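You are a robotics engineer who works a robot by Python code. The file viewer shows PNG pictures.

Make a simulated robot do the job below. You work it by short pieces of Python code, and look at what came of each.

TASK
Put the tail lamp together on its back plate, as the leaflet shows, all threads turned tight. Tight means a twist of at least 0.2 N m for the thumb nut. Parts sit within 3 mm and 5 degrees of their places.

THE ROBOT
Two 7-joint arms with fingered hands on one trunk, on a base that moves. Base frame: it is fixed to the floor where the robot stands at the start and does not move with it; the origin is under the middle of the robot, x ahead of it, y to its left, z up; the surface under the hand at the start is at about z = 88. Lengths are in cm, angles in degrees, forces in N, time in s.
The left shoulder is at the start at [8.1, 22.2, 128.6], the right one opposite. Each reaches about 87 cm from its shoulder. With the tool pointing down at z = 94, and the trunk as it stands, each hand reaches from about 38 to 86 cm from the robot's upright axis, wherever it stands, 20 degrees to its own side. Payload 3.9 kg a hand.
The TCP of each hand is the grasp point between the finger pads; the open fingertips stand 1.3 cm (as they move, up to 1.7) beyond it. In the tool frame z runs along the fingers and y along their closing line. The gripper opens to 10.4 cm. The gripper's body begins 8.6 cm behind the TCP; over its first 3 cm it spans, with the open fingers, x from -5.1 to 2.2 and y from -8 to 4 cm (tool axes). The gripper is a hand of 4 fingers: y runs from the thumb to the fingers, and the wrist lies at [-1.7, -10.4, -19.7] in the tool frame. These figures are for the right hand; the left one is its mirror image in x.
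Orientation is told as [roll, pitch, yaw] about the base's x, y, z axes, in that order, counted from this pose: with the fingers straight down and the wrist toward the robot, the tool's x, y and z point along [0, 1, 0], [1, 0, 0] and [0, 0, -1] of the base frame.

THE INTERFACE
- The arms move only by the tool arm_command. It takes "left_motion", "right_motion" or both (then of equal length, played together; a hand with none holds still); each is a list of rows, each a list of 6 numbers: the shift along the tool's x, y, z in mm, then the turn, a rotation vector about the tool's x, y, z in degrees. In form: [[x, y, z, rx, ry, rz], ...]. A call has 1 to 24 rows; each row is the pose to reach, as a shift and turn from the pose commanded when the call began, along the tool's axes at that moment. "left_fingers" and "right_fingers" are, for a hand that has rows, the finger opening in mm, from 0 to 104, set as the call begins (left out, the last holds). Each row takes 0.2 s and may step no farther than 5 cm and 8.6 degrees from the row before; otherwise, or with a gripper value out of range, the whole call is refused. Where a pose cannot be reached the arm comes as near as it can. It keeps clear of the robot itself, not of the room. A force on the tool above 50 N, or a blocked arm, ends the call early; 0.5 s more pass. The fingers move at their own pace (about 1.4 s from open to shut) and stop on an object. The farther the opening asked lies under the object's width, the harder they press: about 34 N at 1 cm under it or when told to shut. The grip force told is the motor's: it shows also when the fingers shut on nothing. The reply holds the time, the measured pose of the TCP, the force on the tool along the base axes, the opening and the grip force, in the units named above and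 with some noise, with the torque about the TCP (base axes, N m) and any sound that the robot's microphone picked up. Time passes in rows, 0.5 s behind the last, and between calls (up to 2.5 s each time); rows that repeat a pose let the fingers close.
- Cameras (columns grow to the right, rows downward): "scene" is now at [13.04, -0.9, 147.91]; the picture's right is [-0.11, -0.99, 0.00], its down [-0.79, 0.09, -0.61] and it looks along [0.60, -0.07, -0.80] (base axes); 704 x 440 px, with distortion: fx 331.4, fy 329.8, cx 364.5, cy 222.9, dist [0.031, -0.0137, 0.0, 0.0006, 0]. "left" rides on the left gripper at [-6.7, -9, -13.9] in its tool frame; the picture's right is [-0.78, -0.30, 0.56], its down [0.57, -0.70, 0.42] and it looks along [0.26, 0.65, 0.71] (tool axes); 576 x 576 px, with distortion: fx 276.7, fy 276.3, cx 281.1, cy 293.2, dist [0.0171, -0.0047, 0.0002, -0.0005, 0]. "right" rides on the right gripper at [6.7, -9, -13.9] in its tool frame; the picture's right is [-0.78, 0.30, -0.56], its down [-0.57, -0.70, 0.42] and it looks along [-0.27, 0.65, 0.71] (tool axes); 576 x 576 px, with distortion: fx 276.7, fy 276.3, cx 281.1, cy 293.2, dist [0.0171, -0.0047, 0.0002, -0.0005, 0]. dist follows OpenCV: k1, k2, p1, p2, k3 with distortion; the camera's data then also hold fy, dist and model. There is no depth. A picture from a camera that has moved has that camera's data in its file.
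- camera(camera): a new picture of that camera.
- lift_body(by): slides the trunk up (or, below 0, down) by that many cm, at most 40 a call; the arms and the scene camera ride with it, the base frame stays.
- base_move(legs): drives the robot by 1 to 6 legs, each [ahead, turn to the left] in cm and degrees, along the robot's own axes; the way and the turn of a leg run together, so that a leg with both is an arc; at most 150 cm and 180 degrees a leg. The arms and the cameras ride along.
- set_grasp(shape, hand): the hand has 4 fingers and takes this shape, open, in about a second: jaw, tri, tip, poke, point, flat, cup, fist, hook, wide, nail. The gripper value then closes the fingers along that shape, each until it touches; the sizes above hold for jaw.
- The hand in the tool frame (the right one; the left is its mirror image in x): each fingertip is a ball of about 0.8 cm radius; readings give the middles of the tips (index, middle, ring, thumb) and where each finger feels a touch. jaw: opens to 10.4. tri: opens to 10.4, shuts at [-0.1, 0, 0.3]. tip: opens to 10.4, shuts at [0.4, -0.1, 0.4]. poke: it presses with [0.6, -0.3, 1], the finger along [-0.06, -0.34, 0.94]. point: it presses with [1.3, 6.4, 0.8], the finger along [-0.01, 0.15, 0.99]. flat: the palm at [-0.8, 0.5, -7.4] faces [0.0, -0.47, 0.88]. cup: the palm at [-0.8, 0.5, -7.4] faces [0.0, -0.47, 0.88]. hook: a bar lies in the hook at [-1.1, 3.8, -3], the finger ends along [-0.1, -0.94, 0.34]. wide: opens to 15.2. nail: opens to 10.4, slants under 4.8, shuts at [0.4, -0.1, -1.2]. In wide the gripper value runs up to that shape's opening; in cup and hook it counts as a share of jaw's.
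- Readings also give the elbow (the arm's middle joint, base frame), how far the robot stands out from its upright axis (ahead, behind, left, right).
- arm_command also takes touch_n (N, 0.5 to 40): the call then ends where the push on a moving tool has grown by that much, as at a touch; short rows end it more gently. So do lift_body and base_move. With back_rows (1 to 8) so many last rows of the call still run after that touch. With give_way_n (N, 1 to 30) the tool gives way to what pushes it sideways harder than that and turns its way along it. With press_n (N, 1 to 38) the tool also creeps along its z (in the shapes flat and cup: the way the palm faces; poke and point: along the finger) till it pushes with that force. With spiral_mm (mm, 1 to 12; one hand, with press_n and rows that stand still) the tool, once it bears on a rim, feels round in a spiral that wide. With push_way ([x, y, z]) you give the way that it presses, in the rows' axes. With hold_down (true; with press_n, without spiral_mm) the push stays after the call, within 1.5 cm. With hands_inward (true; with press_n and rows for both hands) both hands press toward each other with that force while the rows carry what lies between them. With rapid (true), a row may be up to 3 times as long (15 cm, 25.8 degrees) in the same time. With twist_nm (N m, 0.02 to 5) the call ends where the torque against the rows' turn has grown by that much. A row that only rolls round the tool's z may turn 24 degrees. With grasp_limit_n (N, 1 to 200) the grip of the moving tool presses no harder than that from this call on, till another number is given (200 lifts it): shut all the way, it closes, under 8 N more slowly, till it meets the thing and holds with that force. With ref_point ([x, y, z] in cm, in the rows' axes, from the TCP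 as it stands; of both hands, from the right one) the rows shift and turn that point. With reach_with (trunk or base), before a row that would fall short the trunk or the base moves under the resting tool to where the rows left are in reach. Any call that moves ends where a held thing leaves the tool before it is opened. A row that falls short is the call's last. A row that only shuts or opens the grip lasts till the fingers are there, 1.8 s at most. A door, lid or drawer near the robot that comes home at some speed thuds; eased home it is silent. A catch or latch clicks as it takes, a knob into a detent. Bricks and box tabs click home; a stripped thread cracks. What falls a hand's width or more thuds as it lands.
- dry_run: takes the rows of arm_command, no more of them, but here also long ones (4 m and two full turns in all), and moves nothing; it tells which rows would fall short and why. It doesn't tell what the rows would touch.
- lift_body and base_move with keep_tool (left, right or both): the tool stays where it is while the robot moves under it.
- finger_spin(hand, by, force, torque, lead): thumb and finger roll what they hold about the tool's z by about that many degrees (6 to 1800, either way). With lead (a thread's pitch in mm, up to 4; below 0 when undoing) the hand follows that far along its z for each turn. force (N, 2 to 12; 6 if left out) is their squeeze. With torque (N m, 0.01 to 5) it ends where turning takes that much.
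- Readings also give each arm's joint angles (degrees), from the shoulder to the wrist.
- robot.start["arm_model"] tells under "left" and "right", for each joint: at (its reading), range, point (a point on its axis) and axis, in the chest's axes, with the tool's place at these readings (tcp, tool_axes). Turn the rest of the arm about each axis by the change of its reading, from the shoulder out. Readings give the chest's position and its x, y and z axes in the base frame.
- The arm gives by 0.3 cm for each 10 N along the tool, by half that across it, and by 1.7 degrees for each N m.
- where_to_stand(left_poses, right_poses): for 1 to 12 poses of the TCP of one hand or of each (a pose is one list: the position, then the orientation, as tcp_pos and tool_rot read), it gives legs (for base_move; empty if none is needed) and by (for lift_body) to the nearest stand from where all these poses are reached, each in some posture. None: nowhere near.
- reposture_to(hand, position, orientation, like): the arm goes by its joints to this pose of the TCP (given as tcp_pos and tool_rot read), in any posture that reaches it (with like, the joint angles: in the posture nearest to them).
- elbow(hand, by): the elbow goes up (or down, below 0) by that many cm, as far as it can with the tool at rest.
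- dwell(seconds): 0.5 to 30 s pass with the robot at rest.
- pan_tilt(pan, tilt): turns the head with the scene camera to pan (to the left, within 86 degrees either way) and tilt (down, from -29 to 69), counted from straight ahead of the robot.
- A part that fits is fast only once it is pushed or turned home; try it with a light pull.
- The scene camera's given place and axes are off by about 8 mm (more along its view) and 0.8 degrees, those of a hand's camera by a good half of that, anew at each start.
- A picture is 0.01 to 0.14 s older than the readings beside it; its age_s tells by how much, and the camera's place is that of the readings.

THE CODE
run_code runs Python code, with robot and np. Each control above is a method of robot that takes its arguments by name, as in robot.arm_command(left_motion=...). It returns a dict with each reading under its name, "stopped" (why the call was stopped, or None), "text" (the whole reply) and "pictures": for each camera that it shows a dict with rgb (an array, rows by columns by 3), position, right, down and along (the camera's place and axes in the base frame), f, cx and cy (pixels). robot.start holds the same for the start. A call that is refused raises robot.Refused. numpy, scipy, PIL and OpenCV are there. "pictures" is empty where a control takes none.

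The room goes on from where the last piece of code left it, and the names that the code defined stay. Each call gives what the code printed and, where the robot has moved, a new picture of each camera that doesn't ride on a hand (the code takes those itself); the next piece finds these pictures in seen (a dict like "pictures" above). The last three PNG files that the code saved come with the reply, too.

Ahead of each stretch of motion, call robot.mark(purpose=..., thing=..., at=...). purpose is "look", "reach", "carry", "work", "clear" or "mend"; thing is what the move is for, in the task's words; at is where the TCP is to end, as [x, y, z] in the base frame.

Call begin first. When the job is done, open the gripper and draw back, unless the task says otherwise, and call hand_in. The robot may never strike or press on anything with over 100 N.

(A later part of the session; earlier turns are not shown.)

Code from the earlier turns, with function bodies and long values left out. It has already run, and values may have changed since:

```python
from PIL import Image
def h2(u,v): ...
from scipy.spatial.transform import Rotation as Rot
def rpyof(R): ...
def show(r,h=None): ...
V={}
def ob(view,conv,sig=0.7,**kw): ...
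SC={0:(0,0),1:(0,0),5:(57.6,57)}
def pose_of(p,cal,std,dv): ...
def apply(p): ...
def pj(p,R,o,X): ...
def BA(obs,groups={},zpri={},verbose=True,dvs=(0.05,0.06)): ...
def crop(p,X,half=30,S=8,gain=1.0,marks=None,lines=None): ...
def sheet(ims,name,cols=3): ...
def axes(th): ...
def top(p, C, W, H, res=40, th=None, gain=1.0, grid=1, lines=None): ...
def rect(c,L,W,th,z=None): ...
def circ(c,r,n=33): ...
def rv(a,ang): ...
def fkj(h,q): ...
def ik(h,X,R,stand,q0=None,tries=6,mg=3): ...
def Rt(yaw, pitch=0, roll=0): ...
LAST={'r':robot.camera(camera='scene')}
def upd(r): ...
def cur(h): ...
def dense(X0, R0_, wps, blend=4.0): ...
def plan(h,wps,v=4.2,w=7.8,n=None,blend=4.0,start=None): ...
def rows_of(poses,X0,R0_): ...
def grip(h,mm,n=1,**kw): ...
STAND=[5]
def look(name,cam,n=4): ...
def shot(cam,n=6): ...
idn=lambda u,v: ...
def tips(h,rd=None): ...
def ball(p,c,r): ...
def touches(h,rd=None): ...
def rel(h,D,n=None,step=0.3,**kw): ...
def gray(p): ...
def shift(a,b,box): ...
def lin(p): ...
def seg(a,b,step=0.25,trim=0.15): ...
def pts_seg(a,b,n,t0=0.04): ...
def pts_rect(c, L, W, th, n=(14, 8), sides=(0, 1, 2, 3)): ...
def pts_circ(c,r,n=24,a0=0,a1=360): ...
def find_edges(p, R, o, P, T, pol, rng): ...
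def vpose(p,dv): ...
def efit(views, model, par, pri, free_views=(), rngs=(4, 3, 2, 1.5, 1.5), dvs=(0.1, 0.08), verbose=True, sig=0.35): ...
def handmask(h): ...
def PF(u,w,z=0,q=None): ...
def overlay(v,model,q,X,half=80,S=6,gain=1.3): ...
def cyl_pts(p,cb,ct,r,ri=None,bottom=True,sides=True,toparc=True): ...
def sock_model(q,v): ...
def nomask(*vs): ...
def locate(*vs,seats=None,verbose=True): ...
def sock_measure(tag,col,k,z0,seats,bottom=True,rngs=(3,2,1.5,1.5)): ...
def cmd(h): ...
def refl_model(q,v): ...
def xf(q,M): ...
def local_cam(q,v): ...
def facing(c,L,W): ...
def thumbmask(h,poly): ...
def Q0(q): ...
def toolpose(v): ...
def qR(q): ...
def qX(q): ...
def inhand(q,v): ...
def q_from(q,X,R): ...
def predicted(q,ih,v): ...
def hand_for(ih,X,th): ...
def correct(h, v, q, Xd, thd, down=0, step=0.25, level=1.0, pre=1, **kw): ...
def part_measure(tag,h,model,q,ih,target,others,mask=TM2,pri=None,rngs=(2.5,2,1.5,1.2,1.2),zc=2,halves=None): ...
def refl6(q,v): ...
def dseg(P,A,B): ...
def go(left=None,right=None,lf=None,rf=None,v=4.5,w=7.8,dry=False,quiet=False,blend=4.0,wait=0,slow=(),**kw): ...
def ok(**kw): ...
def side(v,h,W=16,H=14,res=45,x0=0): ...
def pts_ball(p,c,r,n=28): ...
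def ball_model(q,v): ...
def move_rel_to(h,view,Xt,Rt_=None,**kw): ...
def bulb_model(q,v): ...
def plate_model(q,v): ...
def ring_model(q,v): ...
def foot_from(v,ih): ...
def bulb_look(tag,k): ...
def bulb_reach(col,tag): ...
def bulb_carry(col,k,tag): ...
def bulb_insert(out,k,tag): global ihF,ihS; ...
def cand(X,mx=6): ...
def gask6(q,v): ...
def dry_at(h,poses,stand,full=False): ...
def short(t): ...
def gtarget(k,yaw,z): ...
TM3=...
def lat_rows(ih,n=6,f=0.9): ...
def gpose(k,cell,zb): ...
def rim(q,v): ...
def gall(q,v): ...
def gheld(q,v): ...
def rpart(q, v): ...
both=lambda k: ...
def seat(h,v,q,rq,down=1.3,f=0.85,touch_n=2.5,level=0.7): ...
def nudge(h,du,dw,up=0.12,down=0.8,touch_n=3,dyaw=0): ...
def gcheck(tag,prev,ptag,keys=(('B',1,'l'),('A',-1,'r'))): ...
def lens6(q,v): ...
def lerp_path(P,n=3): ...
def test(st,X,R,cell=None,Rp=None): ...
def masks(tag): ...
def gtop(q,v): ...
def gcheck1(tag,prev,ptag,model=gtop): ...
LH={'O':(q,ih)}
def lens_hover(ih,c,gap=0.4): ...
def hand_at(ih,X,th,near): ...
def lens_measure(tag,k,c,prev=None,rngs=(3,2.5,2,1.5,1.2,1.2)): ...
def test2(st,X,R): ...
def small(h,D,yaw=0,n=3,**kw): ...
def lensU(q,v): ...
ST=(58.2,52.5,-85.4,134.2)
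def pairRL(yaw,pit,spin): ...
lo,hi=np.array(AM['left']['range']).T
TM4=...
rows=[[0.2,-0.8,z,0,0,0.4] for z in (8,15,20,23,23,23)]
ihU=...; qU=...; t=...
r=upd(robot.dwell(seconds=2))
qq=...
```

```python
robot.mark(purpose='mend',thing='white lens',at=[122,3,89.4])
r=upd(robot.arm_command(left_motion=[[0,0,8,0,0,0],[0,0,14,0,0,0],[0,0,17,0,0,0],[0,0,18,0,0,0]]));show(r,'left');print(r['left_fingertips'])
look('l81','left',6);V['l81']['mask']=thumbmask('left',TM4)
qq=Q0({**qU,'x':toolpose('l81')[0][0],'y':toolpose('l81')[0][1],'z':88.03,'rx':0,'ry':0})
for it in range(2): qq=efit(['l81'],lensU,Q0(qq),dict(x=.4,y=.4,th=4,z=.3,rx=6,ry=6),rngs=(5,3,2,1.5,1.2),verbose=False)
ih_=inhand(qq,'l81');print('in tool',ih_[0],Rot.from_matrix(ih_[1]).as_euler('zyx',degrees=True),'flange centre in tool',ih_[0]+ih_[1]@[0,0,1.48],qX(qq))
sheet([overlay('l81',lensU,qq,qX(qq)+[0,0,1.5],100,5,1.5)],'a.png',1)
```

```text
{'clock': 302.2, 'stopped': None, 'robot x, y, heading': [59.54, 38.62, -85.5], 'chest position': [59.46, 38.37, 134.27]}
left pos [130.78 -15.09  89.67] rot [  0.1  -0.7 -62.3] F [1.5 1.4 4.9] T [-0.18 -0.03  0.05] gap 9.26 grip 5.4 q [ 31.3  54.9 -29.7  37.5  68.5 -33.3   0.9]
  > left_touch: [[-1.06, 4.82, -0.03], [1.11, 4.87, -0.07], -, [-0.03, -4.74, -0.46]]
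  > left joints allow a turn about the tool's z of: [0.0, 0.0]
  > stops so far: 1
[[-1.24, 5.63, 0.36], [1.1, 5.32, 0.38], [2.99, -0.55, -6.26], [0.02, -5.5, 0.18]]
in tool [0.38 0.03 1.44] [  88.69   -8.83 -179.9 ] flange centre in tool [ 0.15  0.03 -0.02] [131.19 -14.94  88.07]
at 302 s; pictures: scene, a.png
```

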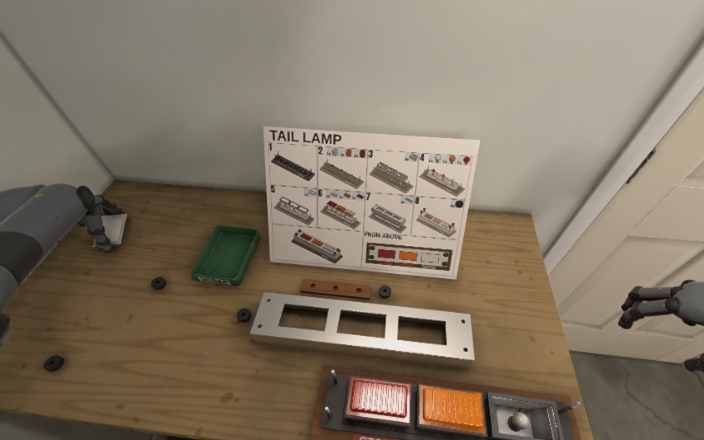

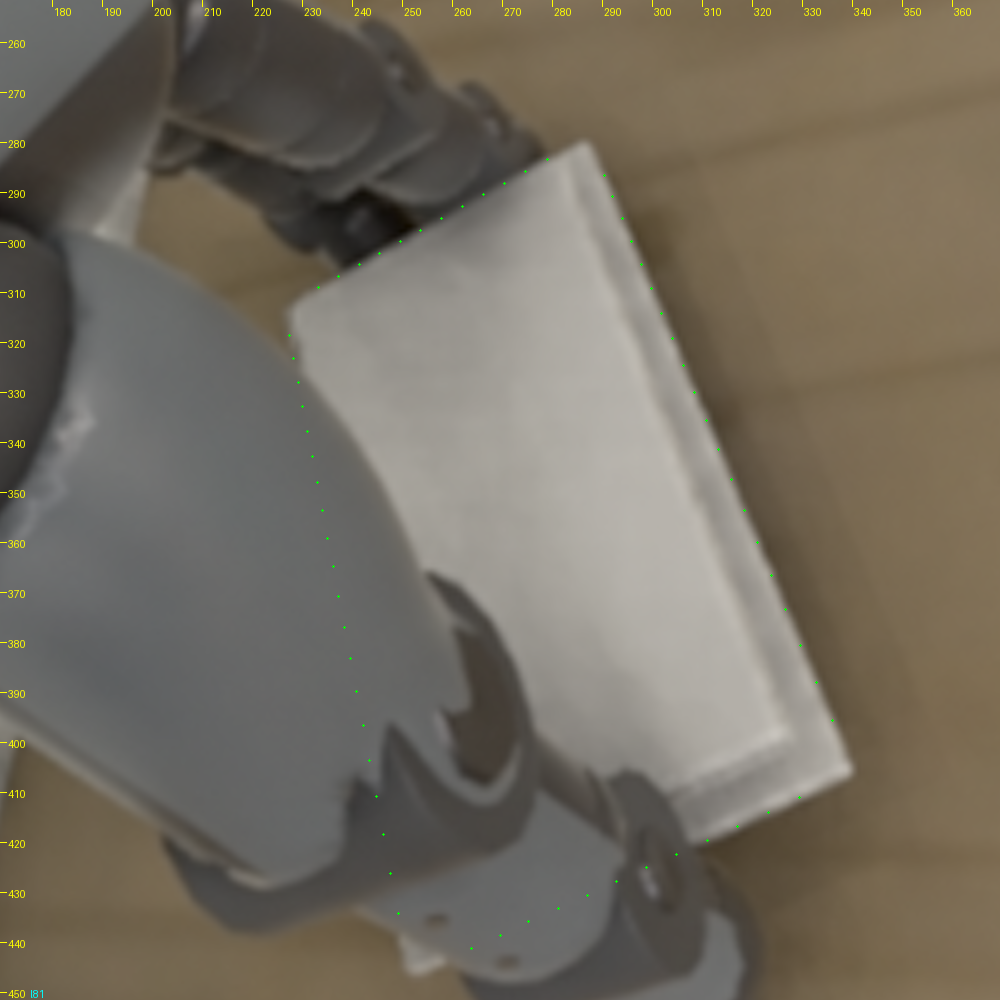

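```python
Xl,Rl=cmd('left');print(Xl)
r=go(left=[(Xl+[-0.3,0.6,0.3],Rl,0.3),(np.array([122,3,Xl[2]+0.3]),Rt(-80))],v=2.6)
look('l82','left',6);V['l82']['mask']=thumbmask('left',TM4)
qq=predicted(qq,ih_,'l82')
for it in range(2): qq=efit(['l82'],lensU,Q0(qq),dict(x=.4,y=.4,th=4,z=.3,rx=6,ry=6),rngs=(5,3,2,1.5,1.2),verbose=False)
ih_=inhand(qq,'l82');print('in tool',ih_[0],Rot.from_matrix(ih_[1]).as_euler('zyx',degrees=True),qX(qq),qq['th'])
sheet([overlay('l82',lensU,qq,qX(qq)+[0,0,1.5],100,5,1.5)],'a.png',1)
```

```text
[130.76 -14.93  89.35]
{'clock': 304.6, 'stopped': None, 'robot x, y, heading': [59.54, 38.62, -85.5], 'chest position': [59.56, 38.31, 133.81]}
left pos [121.98   3.02  89.72] rot [  0.3  -0.3 -79.8] F [-0.6 -0.9  1.5] T [-0.15  0.01  0.01] gap 9.23 grip 5.0 q [-28.2  82.5 -12.2  95.6  67.  -15.   15.8]
  > left_touch: [[-1.15, 4.92, 0.08], [1.05, 4.92, -0.07], -, [-0.05, -4.7, -0.33]]
  > left joints allow a turn about the tool's z of: [0.0, -200.0]
  > stops so far: 1
10 rows; off by {'left': array([-0.02,  0.02,  0.07])} elbows [110.15, 40.01, 129.74] [23.7, 34.62, 109.06]
in tool [0.48 0.06 1.43] [  88.78  -12.71 -179.67] [122.59   2.97  88.26] 99.31404766542157
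at 305 s; pictures: scene, a.png
```

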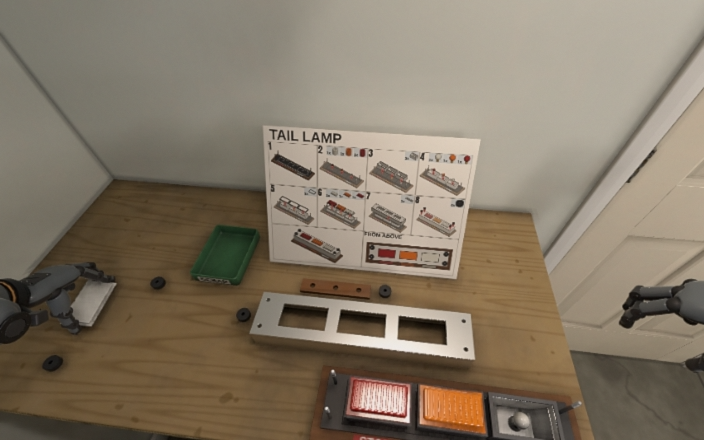

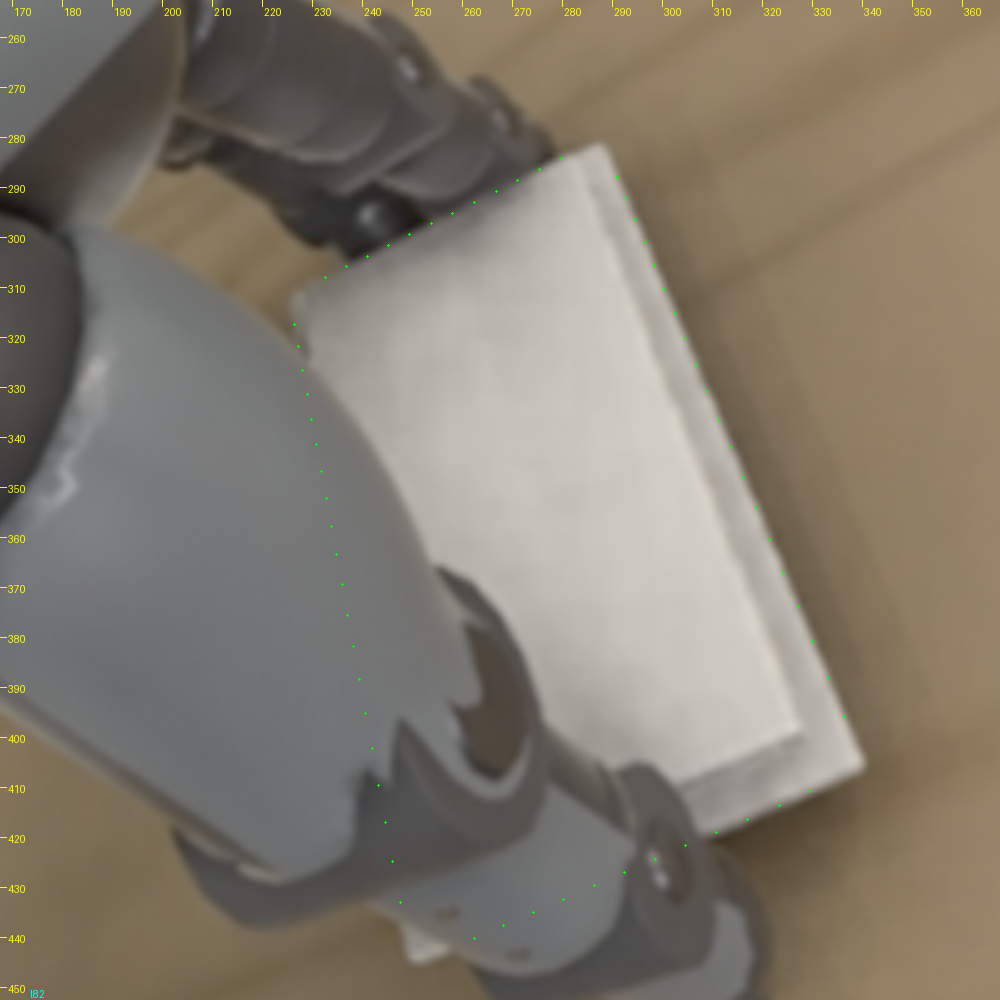

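```python
Xl,Rl=cmd('left')
r=go(left=[(Xl+[0,0,4.2],Rl)],lf=104,wait=2,v=2.5)
look('l83','left',6);V['l83']['mask']=thumbmask('left',TM4)
qU=efit(['l83'],lensU,Q0({**qq,'rx':0,'ry':0,'z':88.03,'x':122.3}),dict(x=.5,y=.5,th=3,z=.1),rngs=(6,4,3,2,1.5,1.2))
sheet([overlay('l83',lensU,qU,qX(qU)+[0,0,1.5],100,5,1.5)],'a.png',1)
res=[]
ang=lambda A,B:np.degrees(np.linalg.norm(Rot.from_matrix(A.T@B).as_rotvec()))
qr0=np.array(LAST['r']['right_joint angles'])
for P in [(54,0,113),(58,-2,118)]:
  for yaw in (-30,-10,10):
    for pit in (60,80,100):
      for spin in (-60,-30,0,30,60,90,120,150,180):
        Rr_=Rt(yaw,pit,0)@rv([0,0,1],np.radians(spin));Rl_=Rr_@np.diag([1,-1,-1])
        b=ik('right',np.array(P)-0.6*Rr_[:,2],Rr_,ST,q0=qr0,tries=2,mg=8)
        if b[0]>.1: continue
        a=ik('left',np.array(P)-0.6*Rl_[:,2],Rl_,ST,q0=[30,40,-40,90,0,-30,60],tries=3,mg=8)
        if a[0]>.1: continue
        mg=min(np.minimum(a[1]-lo,hi-a[1]).min(),np.minimum(b[1]-lo,hi-b[1]).min())
        res.append((ang(Rt(9),Rl_)+ang(Rt(-42),Rr_)+ang(Rr_,Rt(-86.5)),mg,P,yaw,pit,spin,a[1].round(),b[1].round(),a[2][:,2].min().round(),b[2][:,2].min().round(),round(ang(Rt(9),Rl_))))
res.sort(key=lambda t:t[0]-2*min(t[1],25))
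for t in res[:20]: print(round(t[0]),round(t[1]),*t[2:])
```

```text
{'clock': 307.2, 'stopped': None, 'robot x, y, heading': [59.54, 38.62, -85.5], 'chest position': [59.58, 38.3, 133.8]}
left pos [122.06   2.95  93.82] rot [  0.3  -0.1 -79.9] F [ 0.7 -0.1  0.1] T [-0.03 -0.02 -0.04] gap 10.39 grip 0.0 q [-38.4  89.8  -3.1 100.7  70.  -14.2  19.5]
  > left joints allow a turn about the tool's z of: [0.0, -170.0]
  > stops so far: 1
6 rows; off by {'left': array([ 0.05, -0.04,  0.02])} elbows [110.47, 40.32, 134.11] [23.7, 34.62, 109.06]
{'x': '122.219+-0.015', 'y': '3.171+-0.014', 'th': '99.097+-0.176', 'z': '87.920+-0.034'}
   l83 n 49 in 48 med 0.08 dv None
255 18 (58, -2, 118) -10 60 30 [ 47.  26. -29.  67. 132. -95. 125.] [  6.  -5.   6. 123.  70. -69. -25.] 116.0 106.0 120
255 17 (54, 0, 113) -10 60 30 [ 41.  16. -23.  68. 119. -96. 124.] [  0.  -6.  12. 121.  77. -74. -34.] 111.0 105.0 120
273 27 (54, 0, 113) 10 60 30 [ 23.  18. -20.  93. 108. -76. 134.] [ 13.   4.  15. 105.  93. -88. -37.] 110.0 107.0 122
273 26 (58, -2, 118) 10 60 30 [ 27.  24. -17.  94. 114. -77. 138.] [ 19.   3.  11. 106.  89. -83. -30.] 112.0 108.0 122
259 16 (54, 0, 113) 10 60 60 [ 32.   5. -16.  53. -68.  99. -49.] [  6.   0.  11. 118.  73. -81.  -4.] 106.0 106.0 129
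259 14 (58, -2, 118) 10 60 60 [ 35.  10. -14.  55. -64. 101. -43.] [ 13.   1.   6. 118.  68. -77.   4.] 109.0 107.0 129
282 25 (54, 0, 113) -10 60 0 [ 31.  24. -27.  87. 114. -73. 105.] [  8.   2.  15. 110.  95. -85. -62.] 111.0 106.0 121
265 16 (58, -2, 118) -30 60 0 [ 53.  23. -31.  58. 129. -99.  96.] [  1.  -6.   3. 127.  70. -64. -52.] 116.0 106.0 124
282 24 (58, -2, 118) -10 60 0 [ 35.  30. -25.  87. 120. -76. 109.] [ 15.   1.  11. 111.  90. -80. -55.] 115.0 107.0 121
265 15 (54, 0, 113) -30 60 0 [ 50.  18. -33.  58. 124. -95.  92.] [ -5.  -8.  10. 125.  79. -70. -61.] 111.0 105.0 124
280 16 (54, 0, 113) 10 80 60 [ 36.  18. -29.  65. -66.  90. -32.] [  5.  -7.  18. 109.  87. -80. -10.] 111.0 106.0 113
266 8 (54, 0, 113) -30 80 30 [  70.   18.  -55.   45.  132. -106.  113.] [-16. -15.   7. 123.  94. -52. -55.] 117.0 106.0 100
280 15 (58, -2, 118) 10 80 60 [ 40.  23. -27.  65. -61.  94. -28.] [ 10.  -8.  13. 112.  81. -75.  -3.] 114.0 106.0 113
286 18 (54, 0, 113) 10 80 30 [ 23.   4. -11. 102.  78. -95. 154.] [ 13.  -4.  23.  95. 105. -90. -42.] 109.0 106.0 103
269 8 (54, 0, 113) 10 60 90 [ 44.  10. -46.  34. -28. 107. -39.] [  5.   0.   4. 125.  51. -82.  31.] 104.0 106.0 139
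269 8 (58, -2, 118) 10 60 90 [ 46.  15. -42.  41. -26. 107. -31.] [ 13.   2.  -1. 124.  46. -82.  40.] 109.0 107.0 139
271 9 (54, 0, 113) -10 80 30 [  41.   16.  -21.   80.  101. -100.  140.] [  0. -14.  21. 111.  95. -76. -46.] 115.0 106.0 100
271 8 (58, -2, 118) -10 80 30 [  48.   25.  -22.   78.  112. -100.  142.] [  4. -15.  14. 115.  89. -69. -40.] 119.0 106.0 100
305 25 (54, 0, 113) -30 60 -30 [ 40.  25. -35.  74. 128. -73.  70.] [  4.   2.  12. 118.  91. -82. -84.] 110.0 106.0 131
305 25 (58, -2, 118) -30 60 -30 [ 44.  31. -33.  75. 133. -76.  73.] [ 11.   2.   7. 119.  85. -78. -76.] 115.0 106.0 131
at 307 s; pictures: scene, a.png
```

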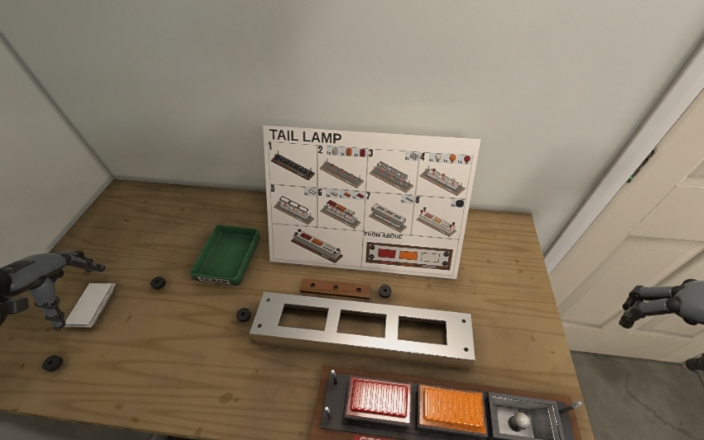

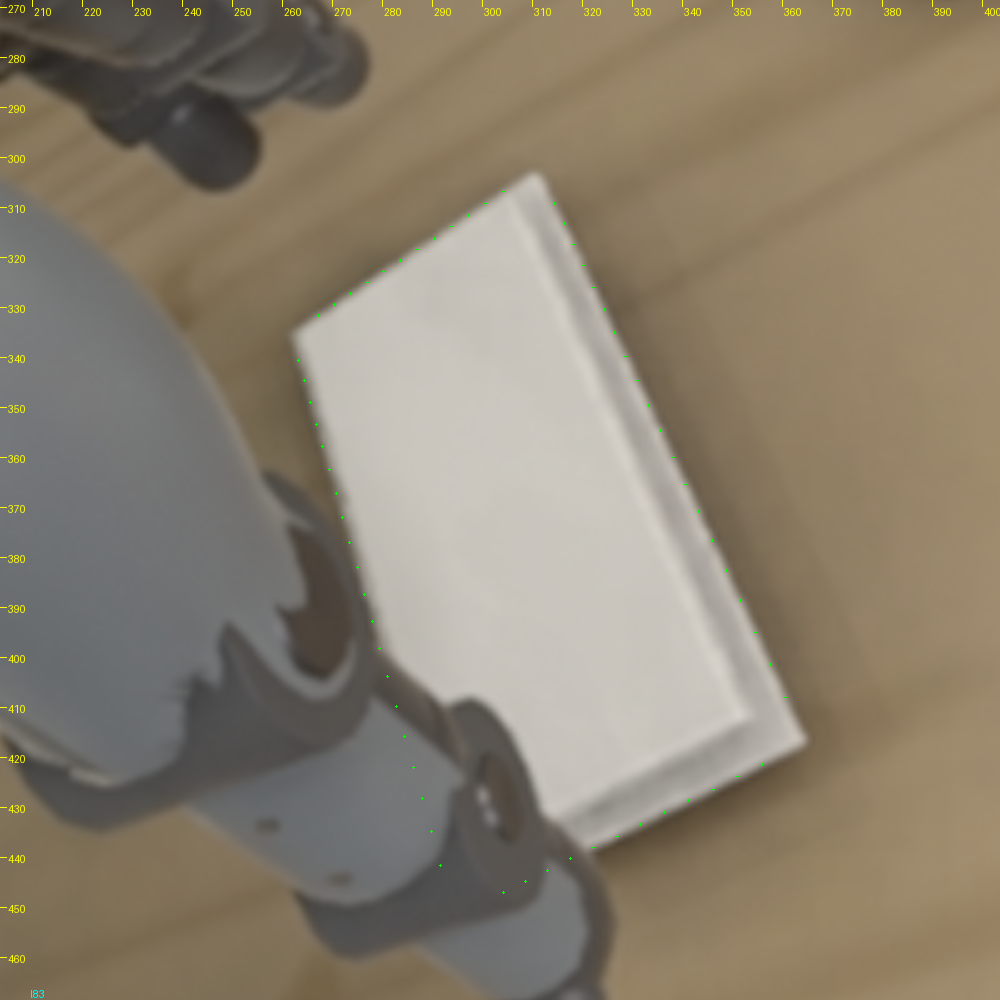

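```python
r=upd(robot.base_move(legs=[[-14,0]]));show(r,'left');STAND[0]=14;SC[14]=tuple(r['robot x, y, heading'][:2])
RG=Rt(qU['th']-90);TG=np.array([qU['x'],qU['y'],91.6])+RG[:,0]*2.4
Xl,Rl=cmd('left')
wl=[(TG+[0,2,3],Rt(-8),4),TG.tolist() and (TG,RG)]
PH=np.array([54,0,113.]);RHr=Rt(-5,62,0)@rv([0,0,1],np.radians(10));RHl=RHr@np.diag([1,-1,-1])
if not r['stopped'] and ok(left=wl+[(TG-[0,0,2.5],RG)]):
    r=go(left=wl,lf=64,v=3.5)
    look('l84','left',6);masks('84')
    qU=efit(['l84'],lensU,Q0(qU),dict(x=.5,y=.5,th=3,z=.1),rngs=(7,5,3,2,1.5,1.2))
    ih=inhand(qU,'l84');print('in tool',ih[0],Rot.from_matrix(ih[1]).as_euler('zyx',degrees=True),'tcp(view)',toolpose('l84')[0])
    sheet([overlay('l84',lensU,qU,qX(qU)+[0,0,1.5],100,5,1.5)],'a.png',1)
```

```text
{'clock': 309.0, 'stopped': None, 'robot x, y, heading': [58.3, 52.63, -85.6], 'chest position': [58.45, 52.64, 133.91]}
left pos [120.79  17.26  93.86] rot [  0.2  -0.1 -79.9] F [0.4 0.8 0.3] T [-0.03 -0.04  0.01] gap 10.39 grip 0.0 q [-38.1  89.9  -3.4 100.6  70.5 -14.1  19.2]
  > stops so far: 1
14 rows: every row is in reach
left fingertips at the last pose, as now bent (base frame): [[127.9, 5.3, 88.8], [127.5, 7.6, 88.7], [120.7, 8.4, 94.5], [115.9, 4.6, 89.0]]
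{'clock': 312.2, 'stopped': None, 'robot x, y, heading': [58.3, 52.62, -85.6], 'chest position': [58.43, 52.48, 133.84]}
left pos [121.83   5.57  91.47] rot [0.2 0.1 9. ] F [ 0.5 -0.2  0. ] T [ 0.03 -0.02  0.  ] gap 6.39 grip 0.0 q [ 15.3  46.8 -15.8  71.3  13.  -85.7 100. ]
  > left joints allow a turn about the tool's z of: [90.0, -50.0]
  > stops so far: 1
14 rows; off by {'left': array([-0.01,  0.03, -0.13])} elbows [101.89, 39.18, 114.97] [22.71, 48.55, 109.0]
{'x': '122.161+-0.022', 'y': '2.904+-0.009', 'th': '99.011+-0.170', 'z': '87.835+-0.041'}
   l84 n 52 in 47 med 0.10 dv None
in tool [-2.55  0.01  3.74] [   0.06    0.03 -179.99] tcp(view) [121.75   5.42  91.58]
at 312 s; pictures: scene, a.png
```

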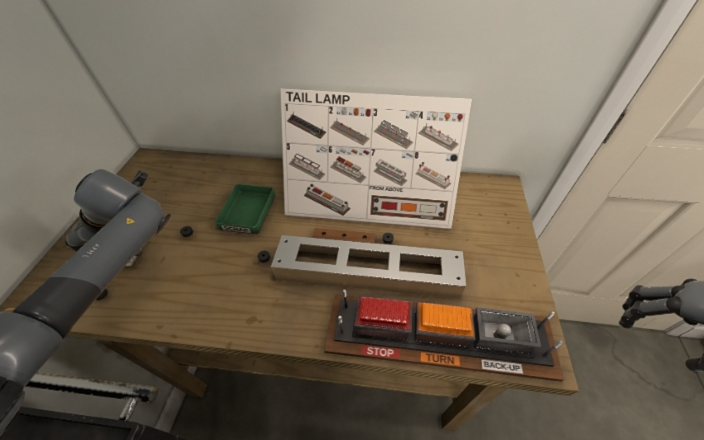

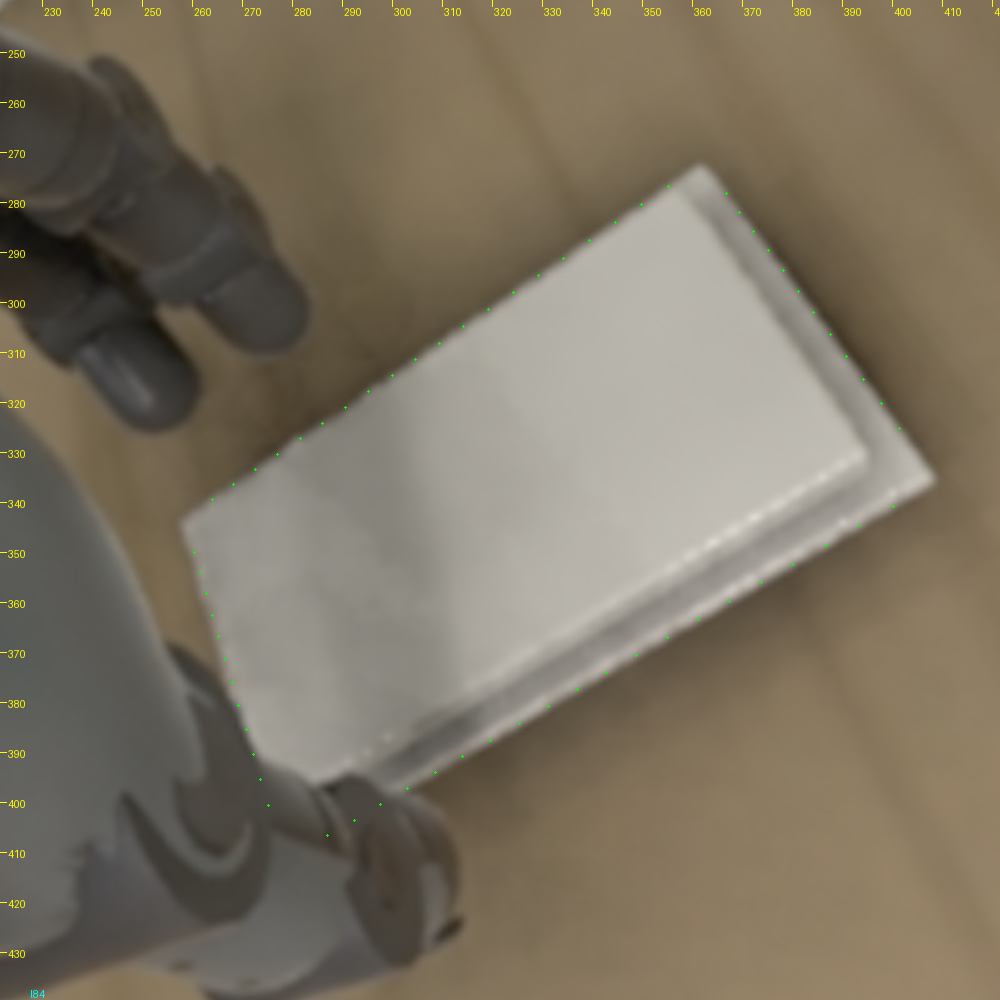

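```python
rows=[[-1.5,0,z,0,0,0] for z in (8,14,18,20,20,20)]
r=upd(robot.arm_command(left_motion=rows,press_n=1.5));show(r,'left')
r=upd(robot.arm_command(left_motion=[[0]*6]*3,left_fingers=0,grasp_limit_n=5));show(r,'left');print(r['left_fingertips'])
def umeas(v,q0):
    look(v,'left',6);V[v]['mask']=thumbmask('left',TM3);qq=predicted(q0[0],q0[1],v) if isinstance(q0,tuple) else q0
    for it in range(2): qq=efit([v],lensU,Q0(qq),dict(x=.4,y=.4,th=4,z=.3,rx=5,ry=5),rngs=(5,3,2,1.5,1.2),verbose=False)
    ih_=inhand(qq,v);print(v,'in tool',ih_[0],Rot.from_matrix(ih_[1]).as_euler('zyx',degrees=True),'flange at grip',ih_[0]+ih_[1]@[0,0,1.48])
    sheet([overlay(v,lensU,qq,qX(qq)+[0,0,1.5],100,5,1.5)],'a.png',1);return qq,ih_
UH=umeas('l85',qU)
```

```text
{'clock': 313.6, 'stopped': None, 'robot x, y, heading': [58.3, 52.62, -85.6], 'chest position': [58.41, 52.53, 133.84]}
left pos [121.78   5.41  89.39] rot [0.1 0.  8.9] F [0.8 0.5 1.7] T [ 0.02 -0.06 -0.05] gap 6.39 grip 0.1 q [ 16.4  45.  -17.5  66.7  11.9 -82.3 100.8]
  > left_mean force: [0.19, -0.1, 0.54]
  > left_touch: [-, [1.07, 3.94, 1.31], -, -]
  > right_mean force: [-0.26, 0.33, 0.06]
  > left joints allow a turn about the tool's z of: [90.0, -40.0]
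  > stops so far: 1
{'clock': 315.1, 'stopped': None, 'robot x, y, heading': [58.3, 52.62, -85.6], 'chest position': [58.39, 52.52, 133.84]}
left pos [121.83   5.27  89.19] rot [0.1 0.2 8.9] F [0.5 0.3 3. ] T [-0.03  0.11  0.05] gap 4.58 grip 5.1 q [ 16.4  45.  -17.4  66.8  12.  -82.3 100.7]
  > left_mean force: [0.26, -0.09, 1.68]
  > left_touch: [[-1.01, 2.7, -0.41], [1.06, 2.36, 0.34], -, [-0.26, -3.03, 0.57]]
  > right_mean force: [0.06, 0.12, 0.1]
  > left joints allow a turn about the tool's z of: [90.0, -40.0]
  > stops so far: 1
[[-0.97, 3.03, 0.42], [1.11, 2.93, 0.3], [3.05, -0.67, -5.77], [0.02, -3.24, 0.35]]
l85 in tool [-2.35  0.16  1.33] [ -1.05  -1.1  175.7 ] flange at grip [-2.38  0.05 -0.14]
at 315 s; pictures: scene, a.png
```

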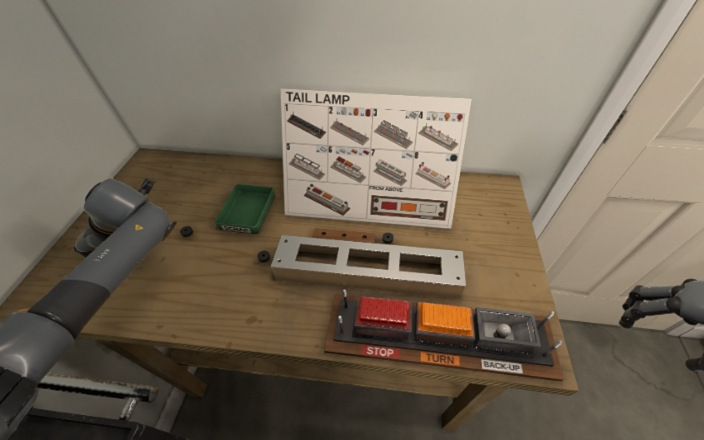

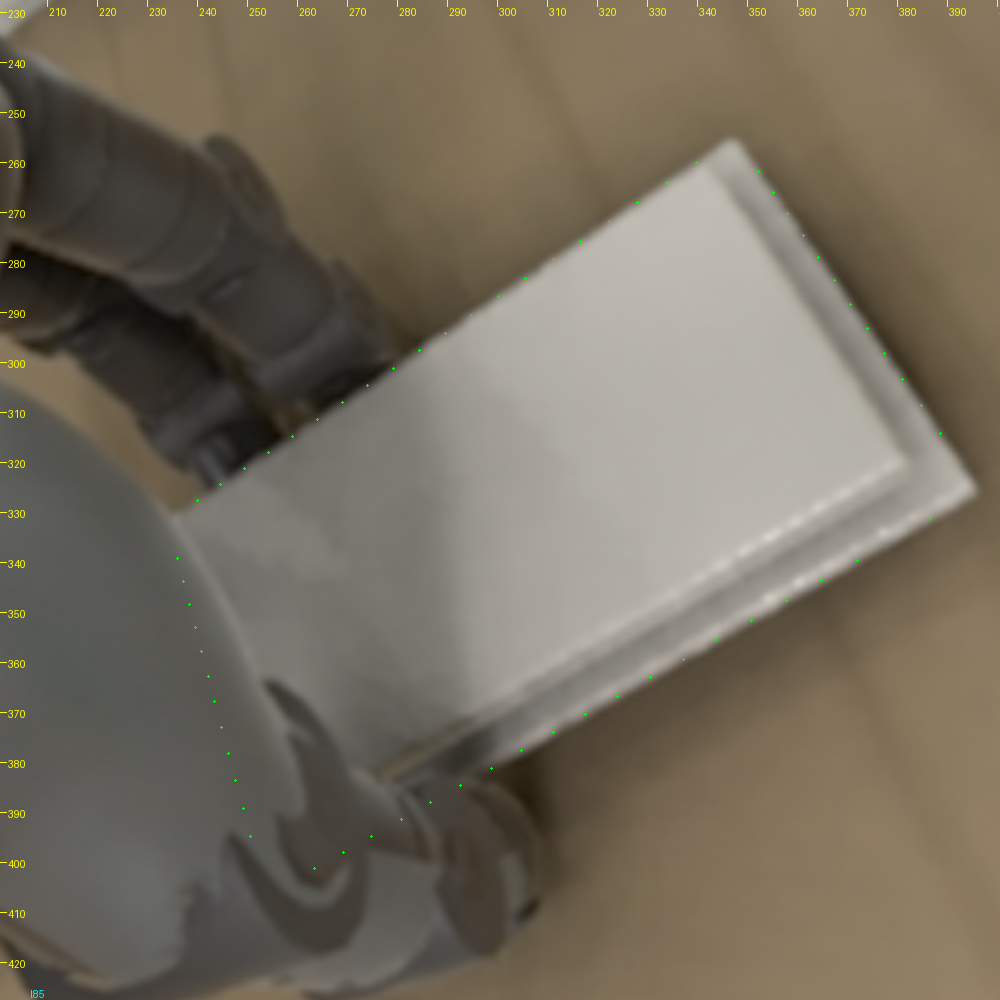

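```python
r=upd(robot.arm_command(left_motion=[[0,0,-5,0,0,0],[0,0,-11,0,0,0],[0,0,-15,0,0,0]]));show(r,'left');print(r['left_fingertips'])
UH=umeas('l86',UH)
r=upd(robot.dwell(seconds=2));show(r,'left');print(r['left_fingertips'])
UH=umeas('l87',UH)
```

```text
{'clock': 316.1, 'stopped': None, 'robot x, y, heading': [58.3, 52.62, -85.6], 'chest position': [58.44, 52.5, 133.84]}
left pos [121.82   5.45  90.69] rot [0.2 0.1 8.9] F [-0.2  0.4 -0.9] T [0.03 0.01 0.  ] gap 4.52 grip 4.5 q [ 15.8  45.8 -16.2  69.5  12.3 -84.5 100. ]
  > left_touch: [[-1.0, 2.79, -0.46], [1.11, 2.46, 0.32], -, [0.02, -2.58, -0.16]]
  > left joints allow a turn about the tool's z of: [90.0, -50.0]
  > stops so far: 1
[[-0.97, 3.03, 0.42], [1.08, 2.98, 0.39], [2.97, -0.57, -6.13], [0.02, -3.24, 0.35]]
l86 in tool [-2.38  0.19  1.33] [ -0.59  -0.2  176.05] flange at grip [-2.38  0.09 -0.15]
{'clock': 318.1, 'stopped': None, 'robot x, y, heading': [58.3, 52.62, -85.6], 'chest position': [58.44, 52.5, 133.84]}
left pos [121.82   5.43  90.71] rot [0.2 0.1 8.9] F [ 0.8 -0.1 -1.7] T [ 0.03  0.02 -0.02] gap 4.52 grip 5.3 q [ 15.8  45.8 -16.2  69.5  12.3 -84.5 100. ]
  > left_mean force: [0.11, -0.16, -0.44]
  > left_touch: [[-0.99, 2.76, -0.44], [1.13, 2.39, 0.32], -, [0.02, -2.58, -0.24]]
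  > right_mean force: [-0.03, 0.11, -0.07]
  > stops so far: 1
[[-0.97, 3.03, 0.42], [1.08, 2.98, 0.39], [2.97, -0.57, -6.13], [0.02, -3.24, 0.35]]
l87 in tool [-2.38  0.19  1.32] [ -0.56  -0.23 176.06] flange at grip [-2.39  0.09 -0.15]
at 318 s; pictures: scene, a.png
```

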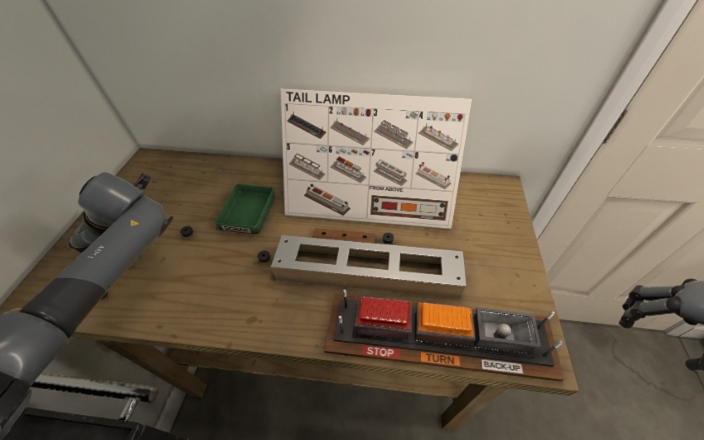

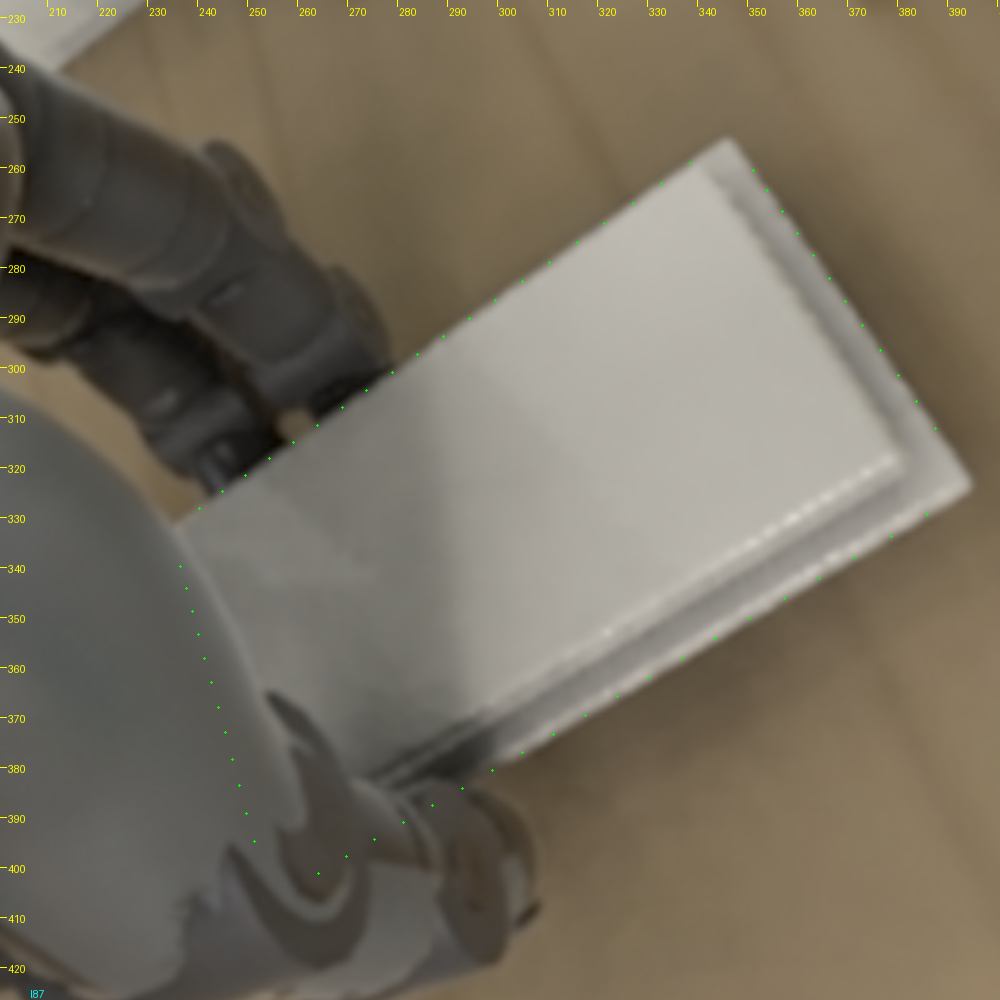

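```python
def right_for(Xo,Ro,back=0,du=0.72):
    # Xo,Ro: the lens's frame (origin mid ribbed face, z toward the spigot)
    z=Ro[:,2];x=Ro[:,0]*np.sign(Ro[:,0]@RHr[:,0]);R=np.stack([x,np.cross(z,x),z],1)
    return Xo-x*du-z*back,R
Xl,Rl=cmd('left');Xr,Rr=cmd('right')
for PH,(yw,pt,sp) in [(np.array([55,0,113.]),(-5,62,10)),(np.array([57,0,114.]),(0,65,0)),(np.array([55,0,113.]),(-10,60,0))]:
    RHr=Rt(yw,pt,0)@rv([0,0,1],np.radians(sp));RHl=RHr@np.diag([1,-1,-1])
    XHl=PH-RHl@UH[1][0]
    Xo,Ro=XHl+RHl@UH[1][0],RHl@UH[1][1]
    PRE=right_for(Xo,Ro,4.5);GR=right_for(Xo,Ro,0)
    mid=Rot.from_matrix(Rl.T@RHl).as_rotvec()
    wl=[(Xl+[-2,0,7],Rl@Rot.from_rotvec(mid*.05).as_matrix(),4),((95,2,111),Rl@Rot.from_rotvec(mid*.45).as_matrix(),12),(XHl,RHl)]
    wr=[((30,8,110),Rt(-30,20),6),PRE]
    print(XHl,PRE[0],rpyof(RHl),rpyof(PRE[1]))
    a=ok(left=wl,right=wr);b=ok(left=wl,right=wr+[GR])
    print(a,b)
    if a: break
```

```text
[ 56.64   2.18 112.91] [ 50.8   -0.27 114.74] [161.91  60.4  154.41] [ 19.25 -64.31 -27.17]
19 rows: every row is in reach
left fingertips at the last pose, as now bent (base frame): [[54.8, 1.9, 110.3], [55.2, 3.9, 110.7], [62.9, 4.5, 110.9], [57.8, 1.5, 115.8]]
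right fingertips at the last pose, as now bent (base frame): [[52.9, 0.0, 118.4], [52.6, -2.2, 118.1], [45.1, -2.5, 115.9], [49.5, 0.5, 110.9]]
19 rows: every row is in reach
left fingertips at the last pose, as now bent (base frame): [[54.8, 1.9, 110.3], [55.2, 3.9, 110.7], [62.9, 4.5, 110.9], [57.8, 1.5, 115.8]]
right fingertips at the last pose, as now bent (base frame): [[57.0, -0.5, 116.6], [56.6, -2.6, 116.3], [49.2, -3.0, 114.1], [53.5, 0.1, 109.0]]
True True
at 318 s; pictures: scene
```

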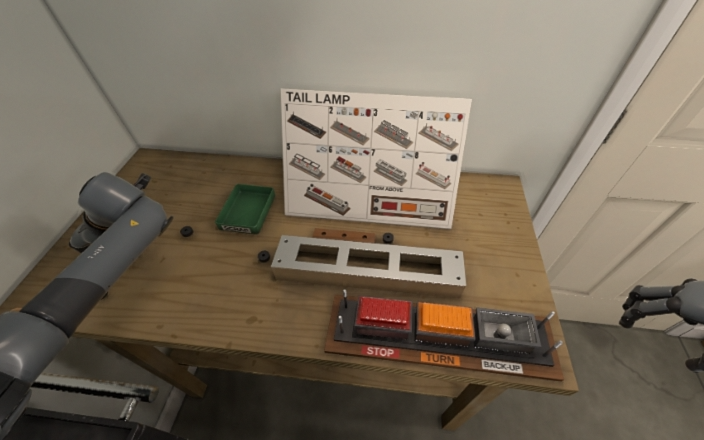

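```python
RB=Rt(-86.8);HB=(PF(-11,0,7.4)+[-.7,0,0],RB)
print(ok(left=wl+[(XHl-RHl[:,2]*6,RHl,2),((85,3,112),Rt(-40,-40))],right=wr+[(*GR,.2),(GR[0]-GR[1][:,2]*3,GR[1],2),(HB[0]+[0,0,6],RB,4),(HB[0]-[0,0,1],RB)]))
robot.mark(purpose='mend',thing='white lens',at=XHl.round(1).tolist())
r=go(left=wl,right=wr,rf=53,v=3.6,w=6.5)
if not r['stopped']:
    look('l88','left',6);look('r88','right',6);look('s88','scene',6);masks('88')
    sheet([Image.fromarray(np.asarray(V[v]['rgb']).astype(np.uint8)).resize((900,900),Image.BICUBIC) for v in ('l88','r88')],'a.png',2)
```

```text
30 rows: right hand would fall short: row 21, 22 (row 21: joint 4 at its end (1 is at the shoulder); short by 1.4 cm and 6.0 degrees; another posture of the arm reaches the last pose; with reach_with the robot looks for a place from which the rows are in reach)
left fingertips at the last pose, as now bent (base frame): [[85.9, 0.9, 109.8], [87.2, 2.6, 109.8], [89.6, 3.0, 117.1], [83.0, 4.7, 113.8]]
right fingertips at the last pose, as now bent (base frame): [[40.4, 5.9, 96.0], [38.2, 5.8, 96.0], [36.1, 10.5, 101.8], [38.9, 14.1, 96.1]]
False
{'clock': 323.2, 'stopped': None, 'robot x, y, heading': [58.3, 52.62, -85.6], 'chest position': [58.43, 52.49, 133.89]}
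left pos [ 56.61   2.17 112.84] rot [162.3  60.6 154.6] F [ 0.6 -0.1 -0.2] T [ 0.05 -0.02  0.  ] gap 4.49 grip 5.3 q [ 24.9  24.3 -22.4  95.7 109.9 -77.8 118.8]
right pos [ 50.78  -0.29 114.87] rot [ 19.1 -63.9 -27.2] F [0.8 0.2 0. ] T [ 0.   -0.01  0.  ] gap 5.21 grip 0.0 q [  6.8  13.   13.5 107.  109.8 -77.  -57.3]
  > left_touch: [[-1.01, 2.7, -0.38], [1.05, 2.44, 0.22], -, [0.02, -2.61, -0.3]]
  > left joints allow a turn about the tool's z of: [110.0, -70.0]
  > right joints allow a turn about the tool's z of: [190.0, -140.0]
  > stops so far: 1
23 rows; off by {'left': array([-0.03, -0.01, -0.07]), 'right': array([-0.02, -0.02,  0.13])} elbows [92.21, 32.63, 110.73] [30.64, 36.67, 106.45]
at 323 s; pictures: scene, a.png
```

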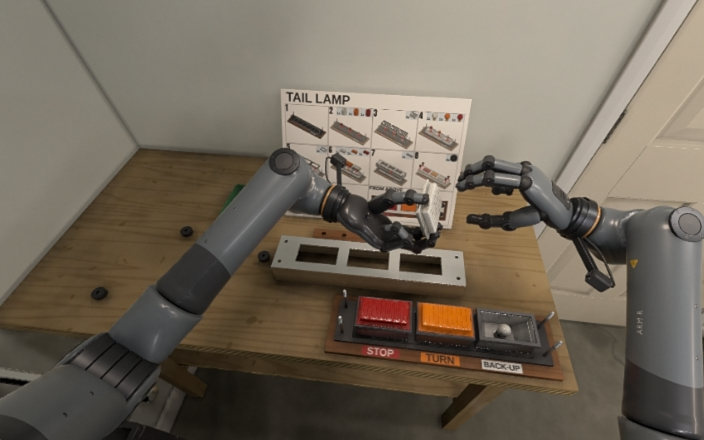

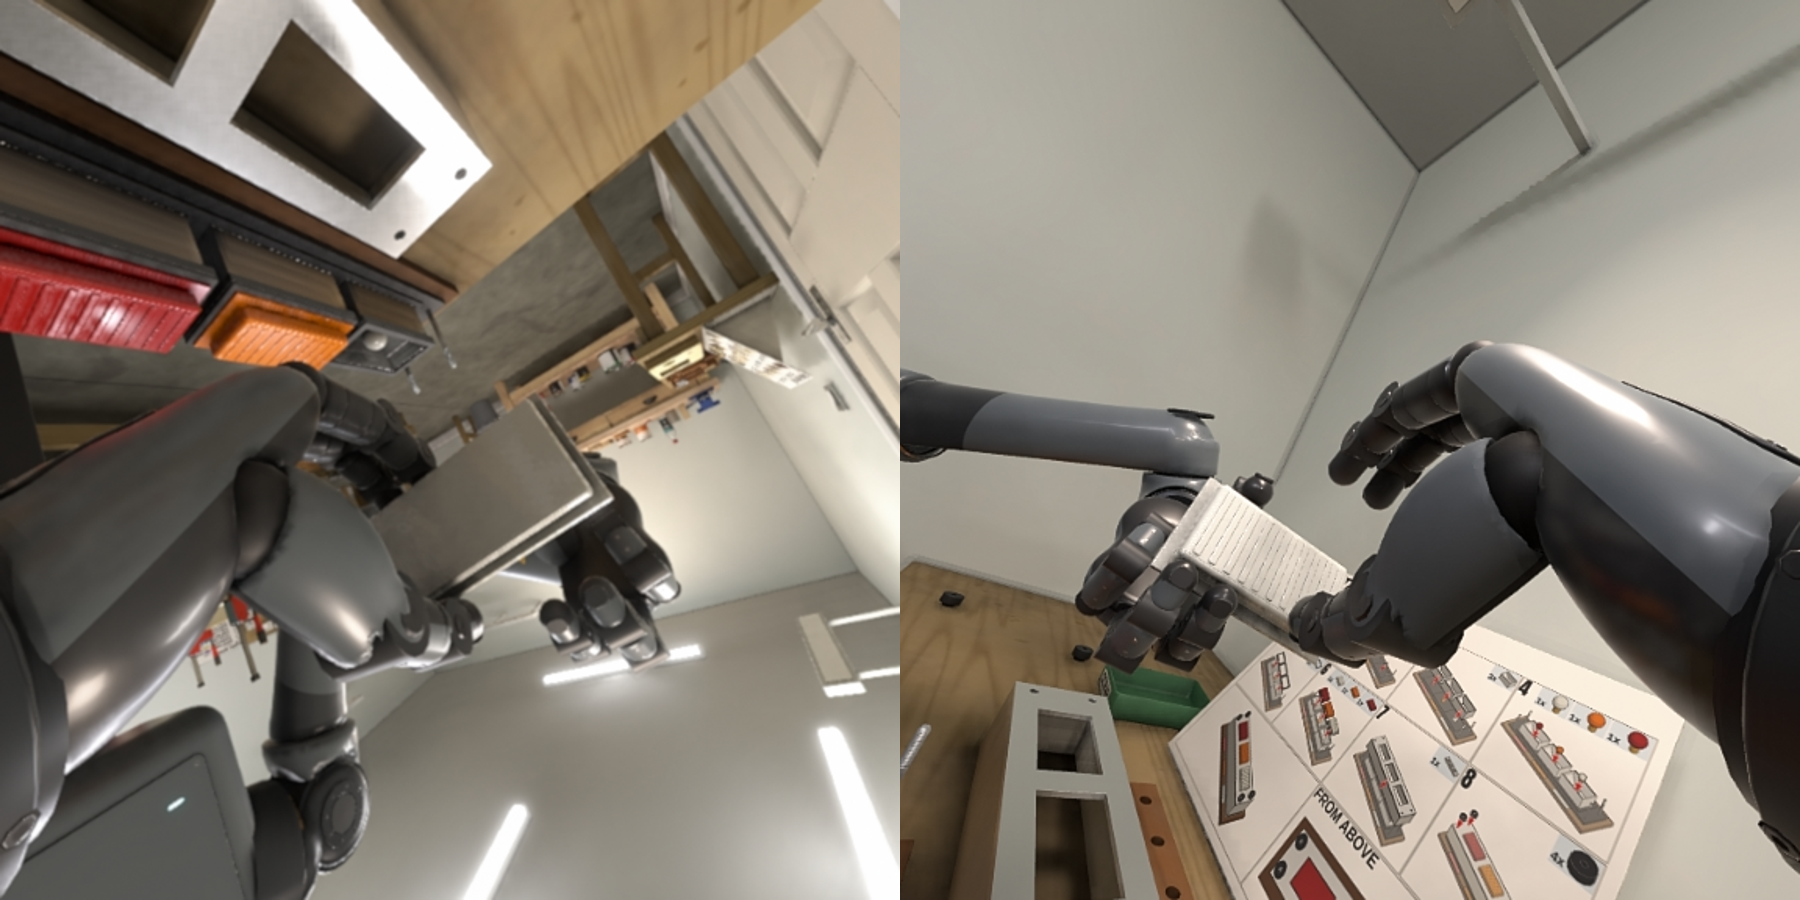

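```python
def local_cam(q,v):
    q0={**q,**q.get('_q0',{})};return qR(q0).T@(V[v]['o0']-qX(q0))
def Q0(q): q=dict(q);q['_q0']={k:q.get(k,0) for k in 'x y z th rx ry'.split()};return q
qU=predicted(*UH,'l88')
qU2=efit(['l88'],lambda q,v:[(P,T,0,ms) for P,T,pol,ms in lensU(q,v)],qU,dict(x=.1,y=.1,z=.1,th=1,rx=1,ry=1),rngs=(2,1.5,1.2));print('left in-hand',inhand(qU2,'l88')[0],Rot.from_matrix(inhand(qU2,'l88')[1]).as_euler('zyx',degrees=True))
WL={**LH['W'][0]}
qW=q_from(WL,qX(qU)+qR(qU)@[0,0,2.05],qR(qU)@np.diag([1,-1,-1]))
ihr=inhand(qW,'r88');print('pred in right tool',ihr[0],Rot.from_matrix(ihr[1]).as_euler('zyx',degrees=True))
def lensall(q,v):
    L,W,hs,hf,Lr,Wr,H=[q[k] for k in 'L W hs hf Lr Wr H'.split()]
    return xf(q,[(*pts_rect([0,0,hs],L,W,0,(20,12)),0,4),(*pts_rect([0,0,H],Lr,Wr,0,(20,12)),0,4)])
qW2=efit(['r88'],lens6,{**qW,'pol':1},dict(x=.2,y=.2,z=.2,th=1,rx=1,ry=1),rngs=(4,3,2,1.5,1.2))
ihr=inhand(qW2,'r88');print('fit in right tool',ihr[0],Rot.from_matrix(ihr[1]).as_euler('zyx',degrees=True))
sheet([overlay('r88',lensall,qW,qX(qW),75,6,1.0),overlay('r88',lens6,qW2,qX(qW),75,6,1.0),overlay('l88',lensU,qU2,qX(qU2),90,5,1.3),overlay('s88',lensall,qW,qX(qW),45,10,1.3)],'a.png',2)
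```

```text
{'x': '54.910+-0.089', 'y': '-0.117+-0.023', 'z': '112.995+-0.025', 'th': '-66.328+-0.701', 'rx': '166.753+-0.678', 'ry': '65.312+-0.924'}
   l88 n 25 in 17 med 0.24 dv None
left in-hand [-2.4   0.23  1.28] [ -0.26  -0.21 176.12]
pred in right tool [0.76 0.26 6.59] [  0.16  -0.19 179.45]
{'x': '56.783+-0.195', 'y': '-0.230+-0.043', 'z': '112.288+-0.038', 'th': '66.390+-0.713', 'rx': '-13.230+-0.750', 'ry': '-65.319+-0.991'}
   r88 n 16 in 16 med 0.05 dv None
fit in right tool [0.84 0.31 6.58] [ -0.09  -0.21 179.51]
at 323 s; pictures: a.png
```

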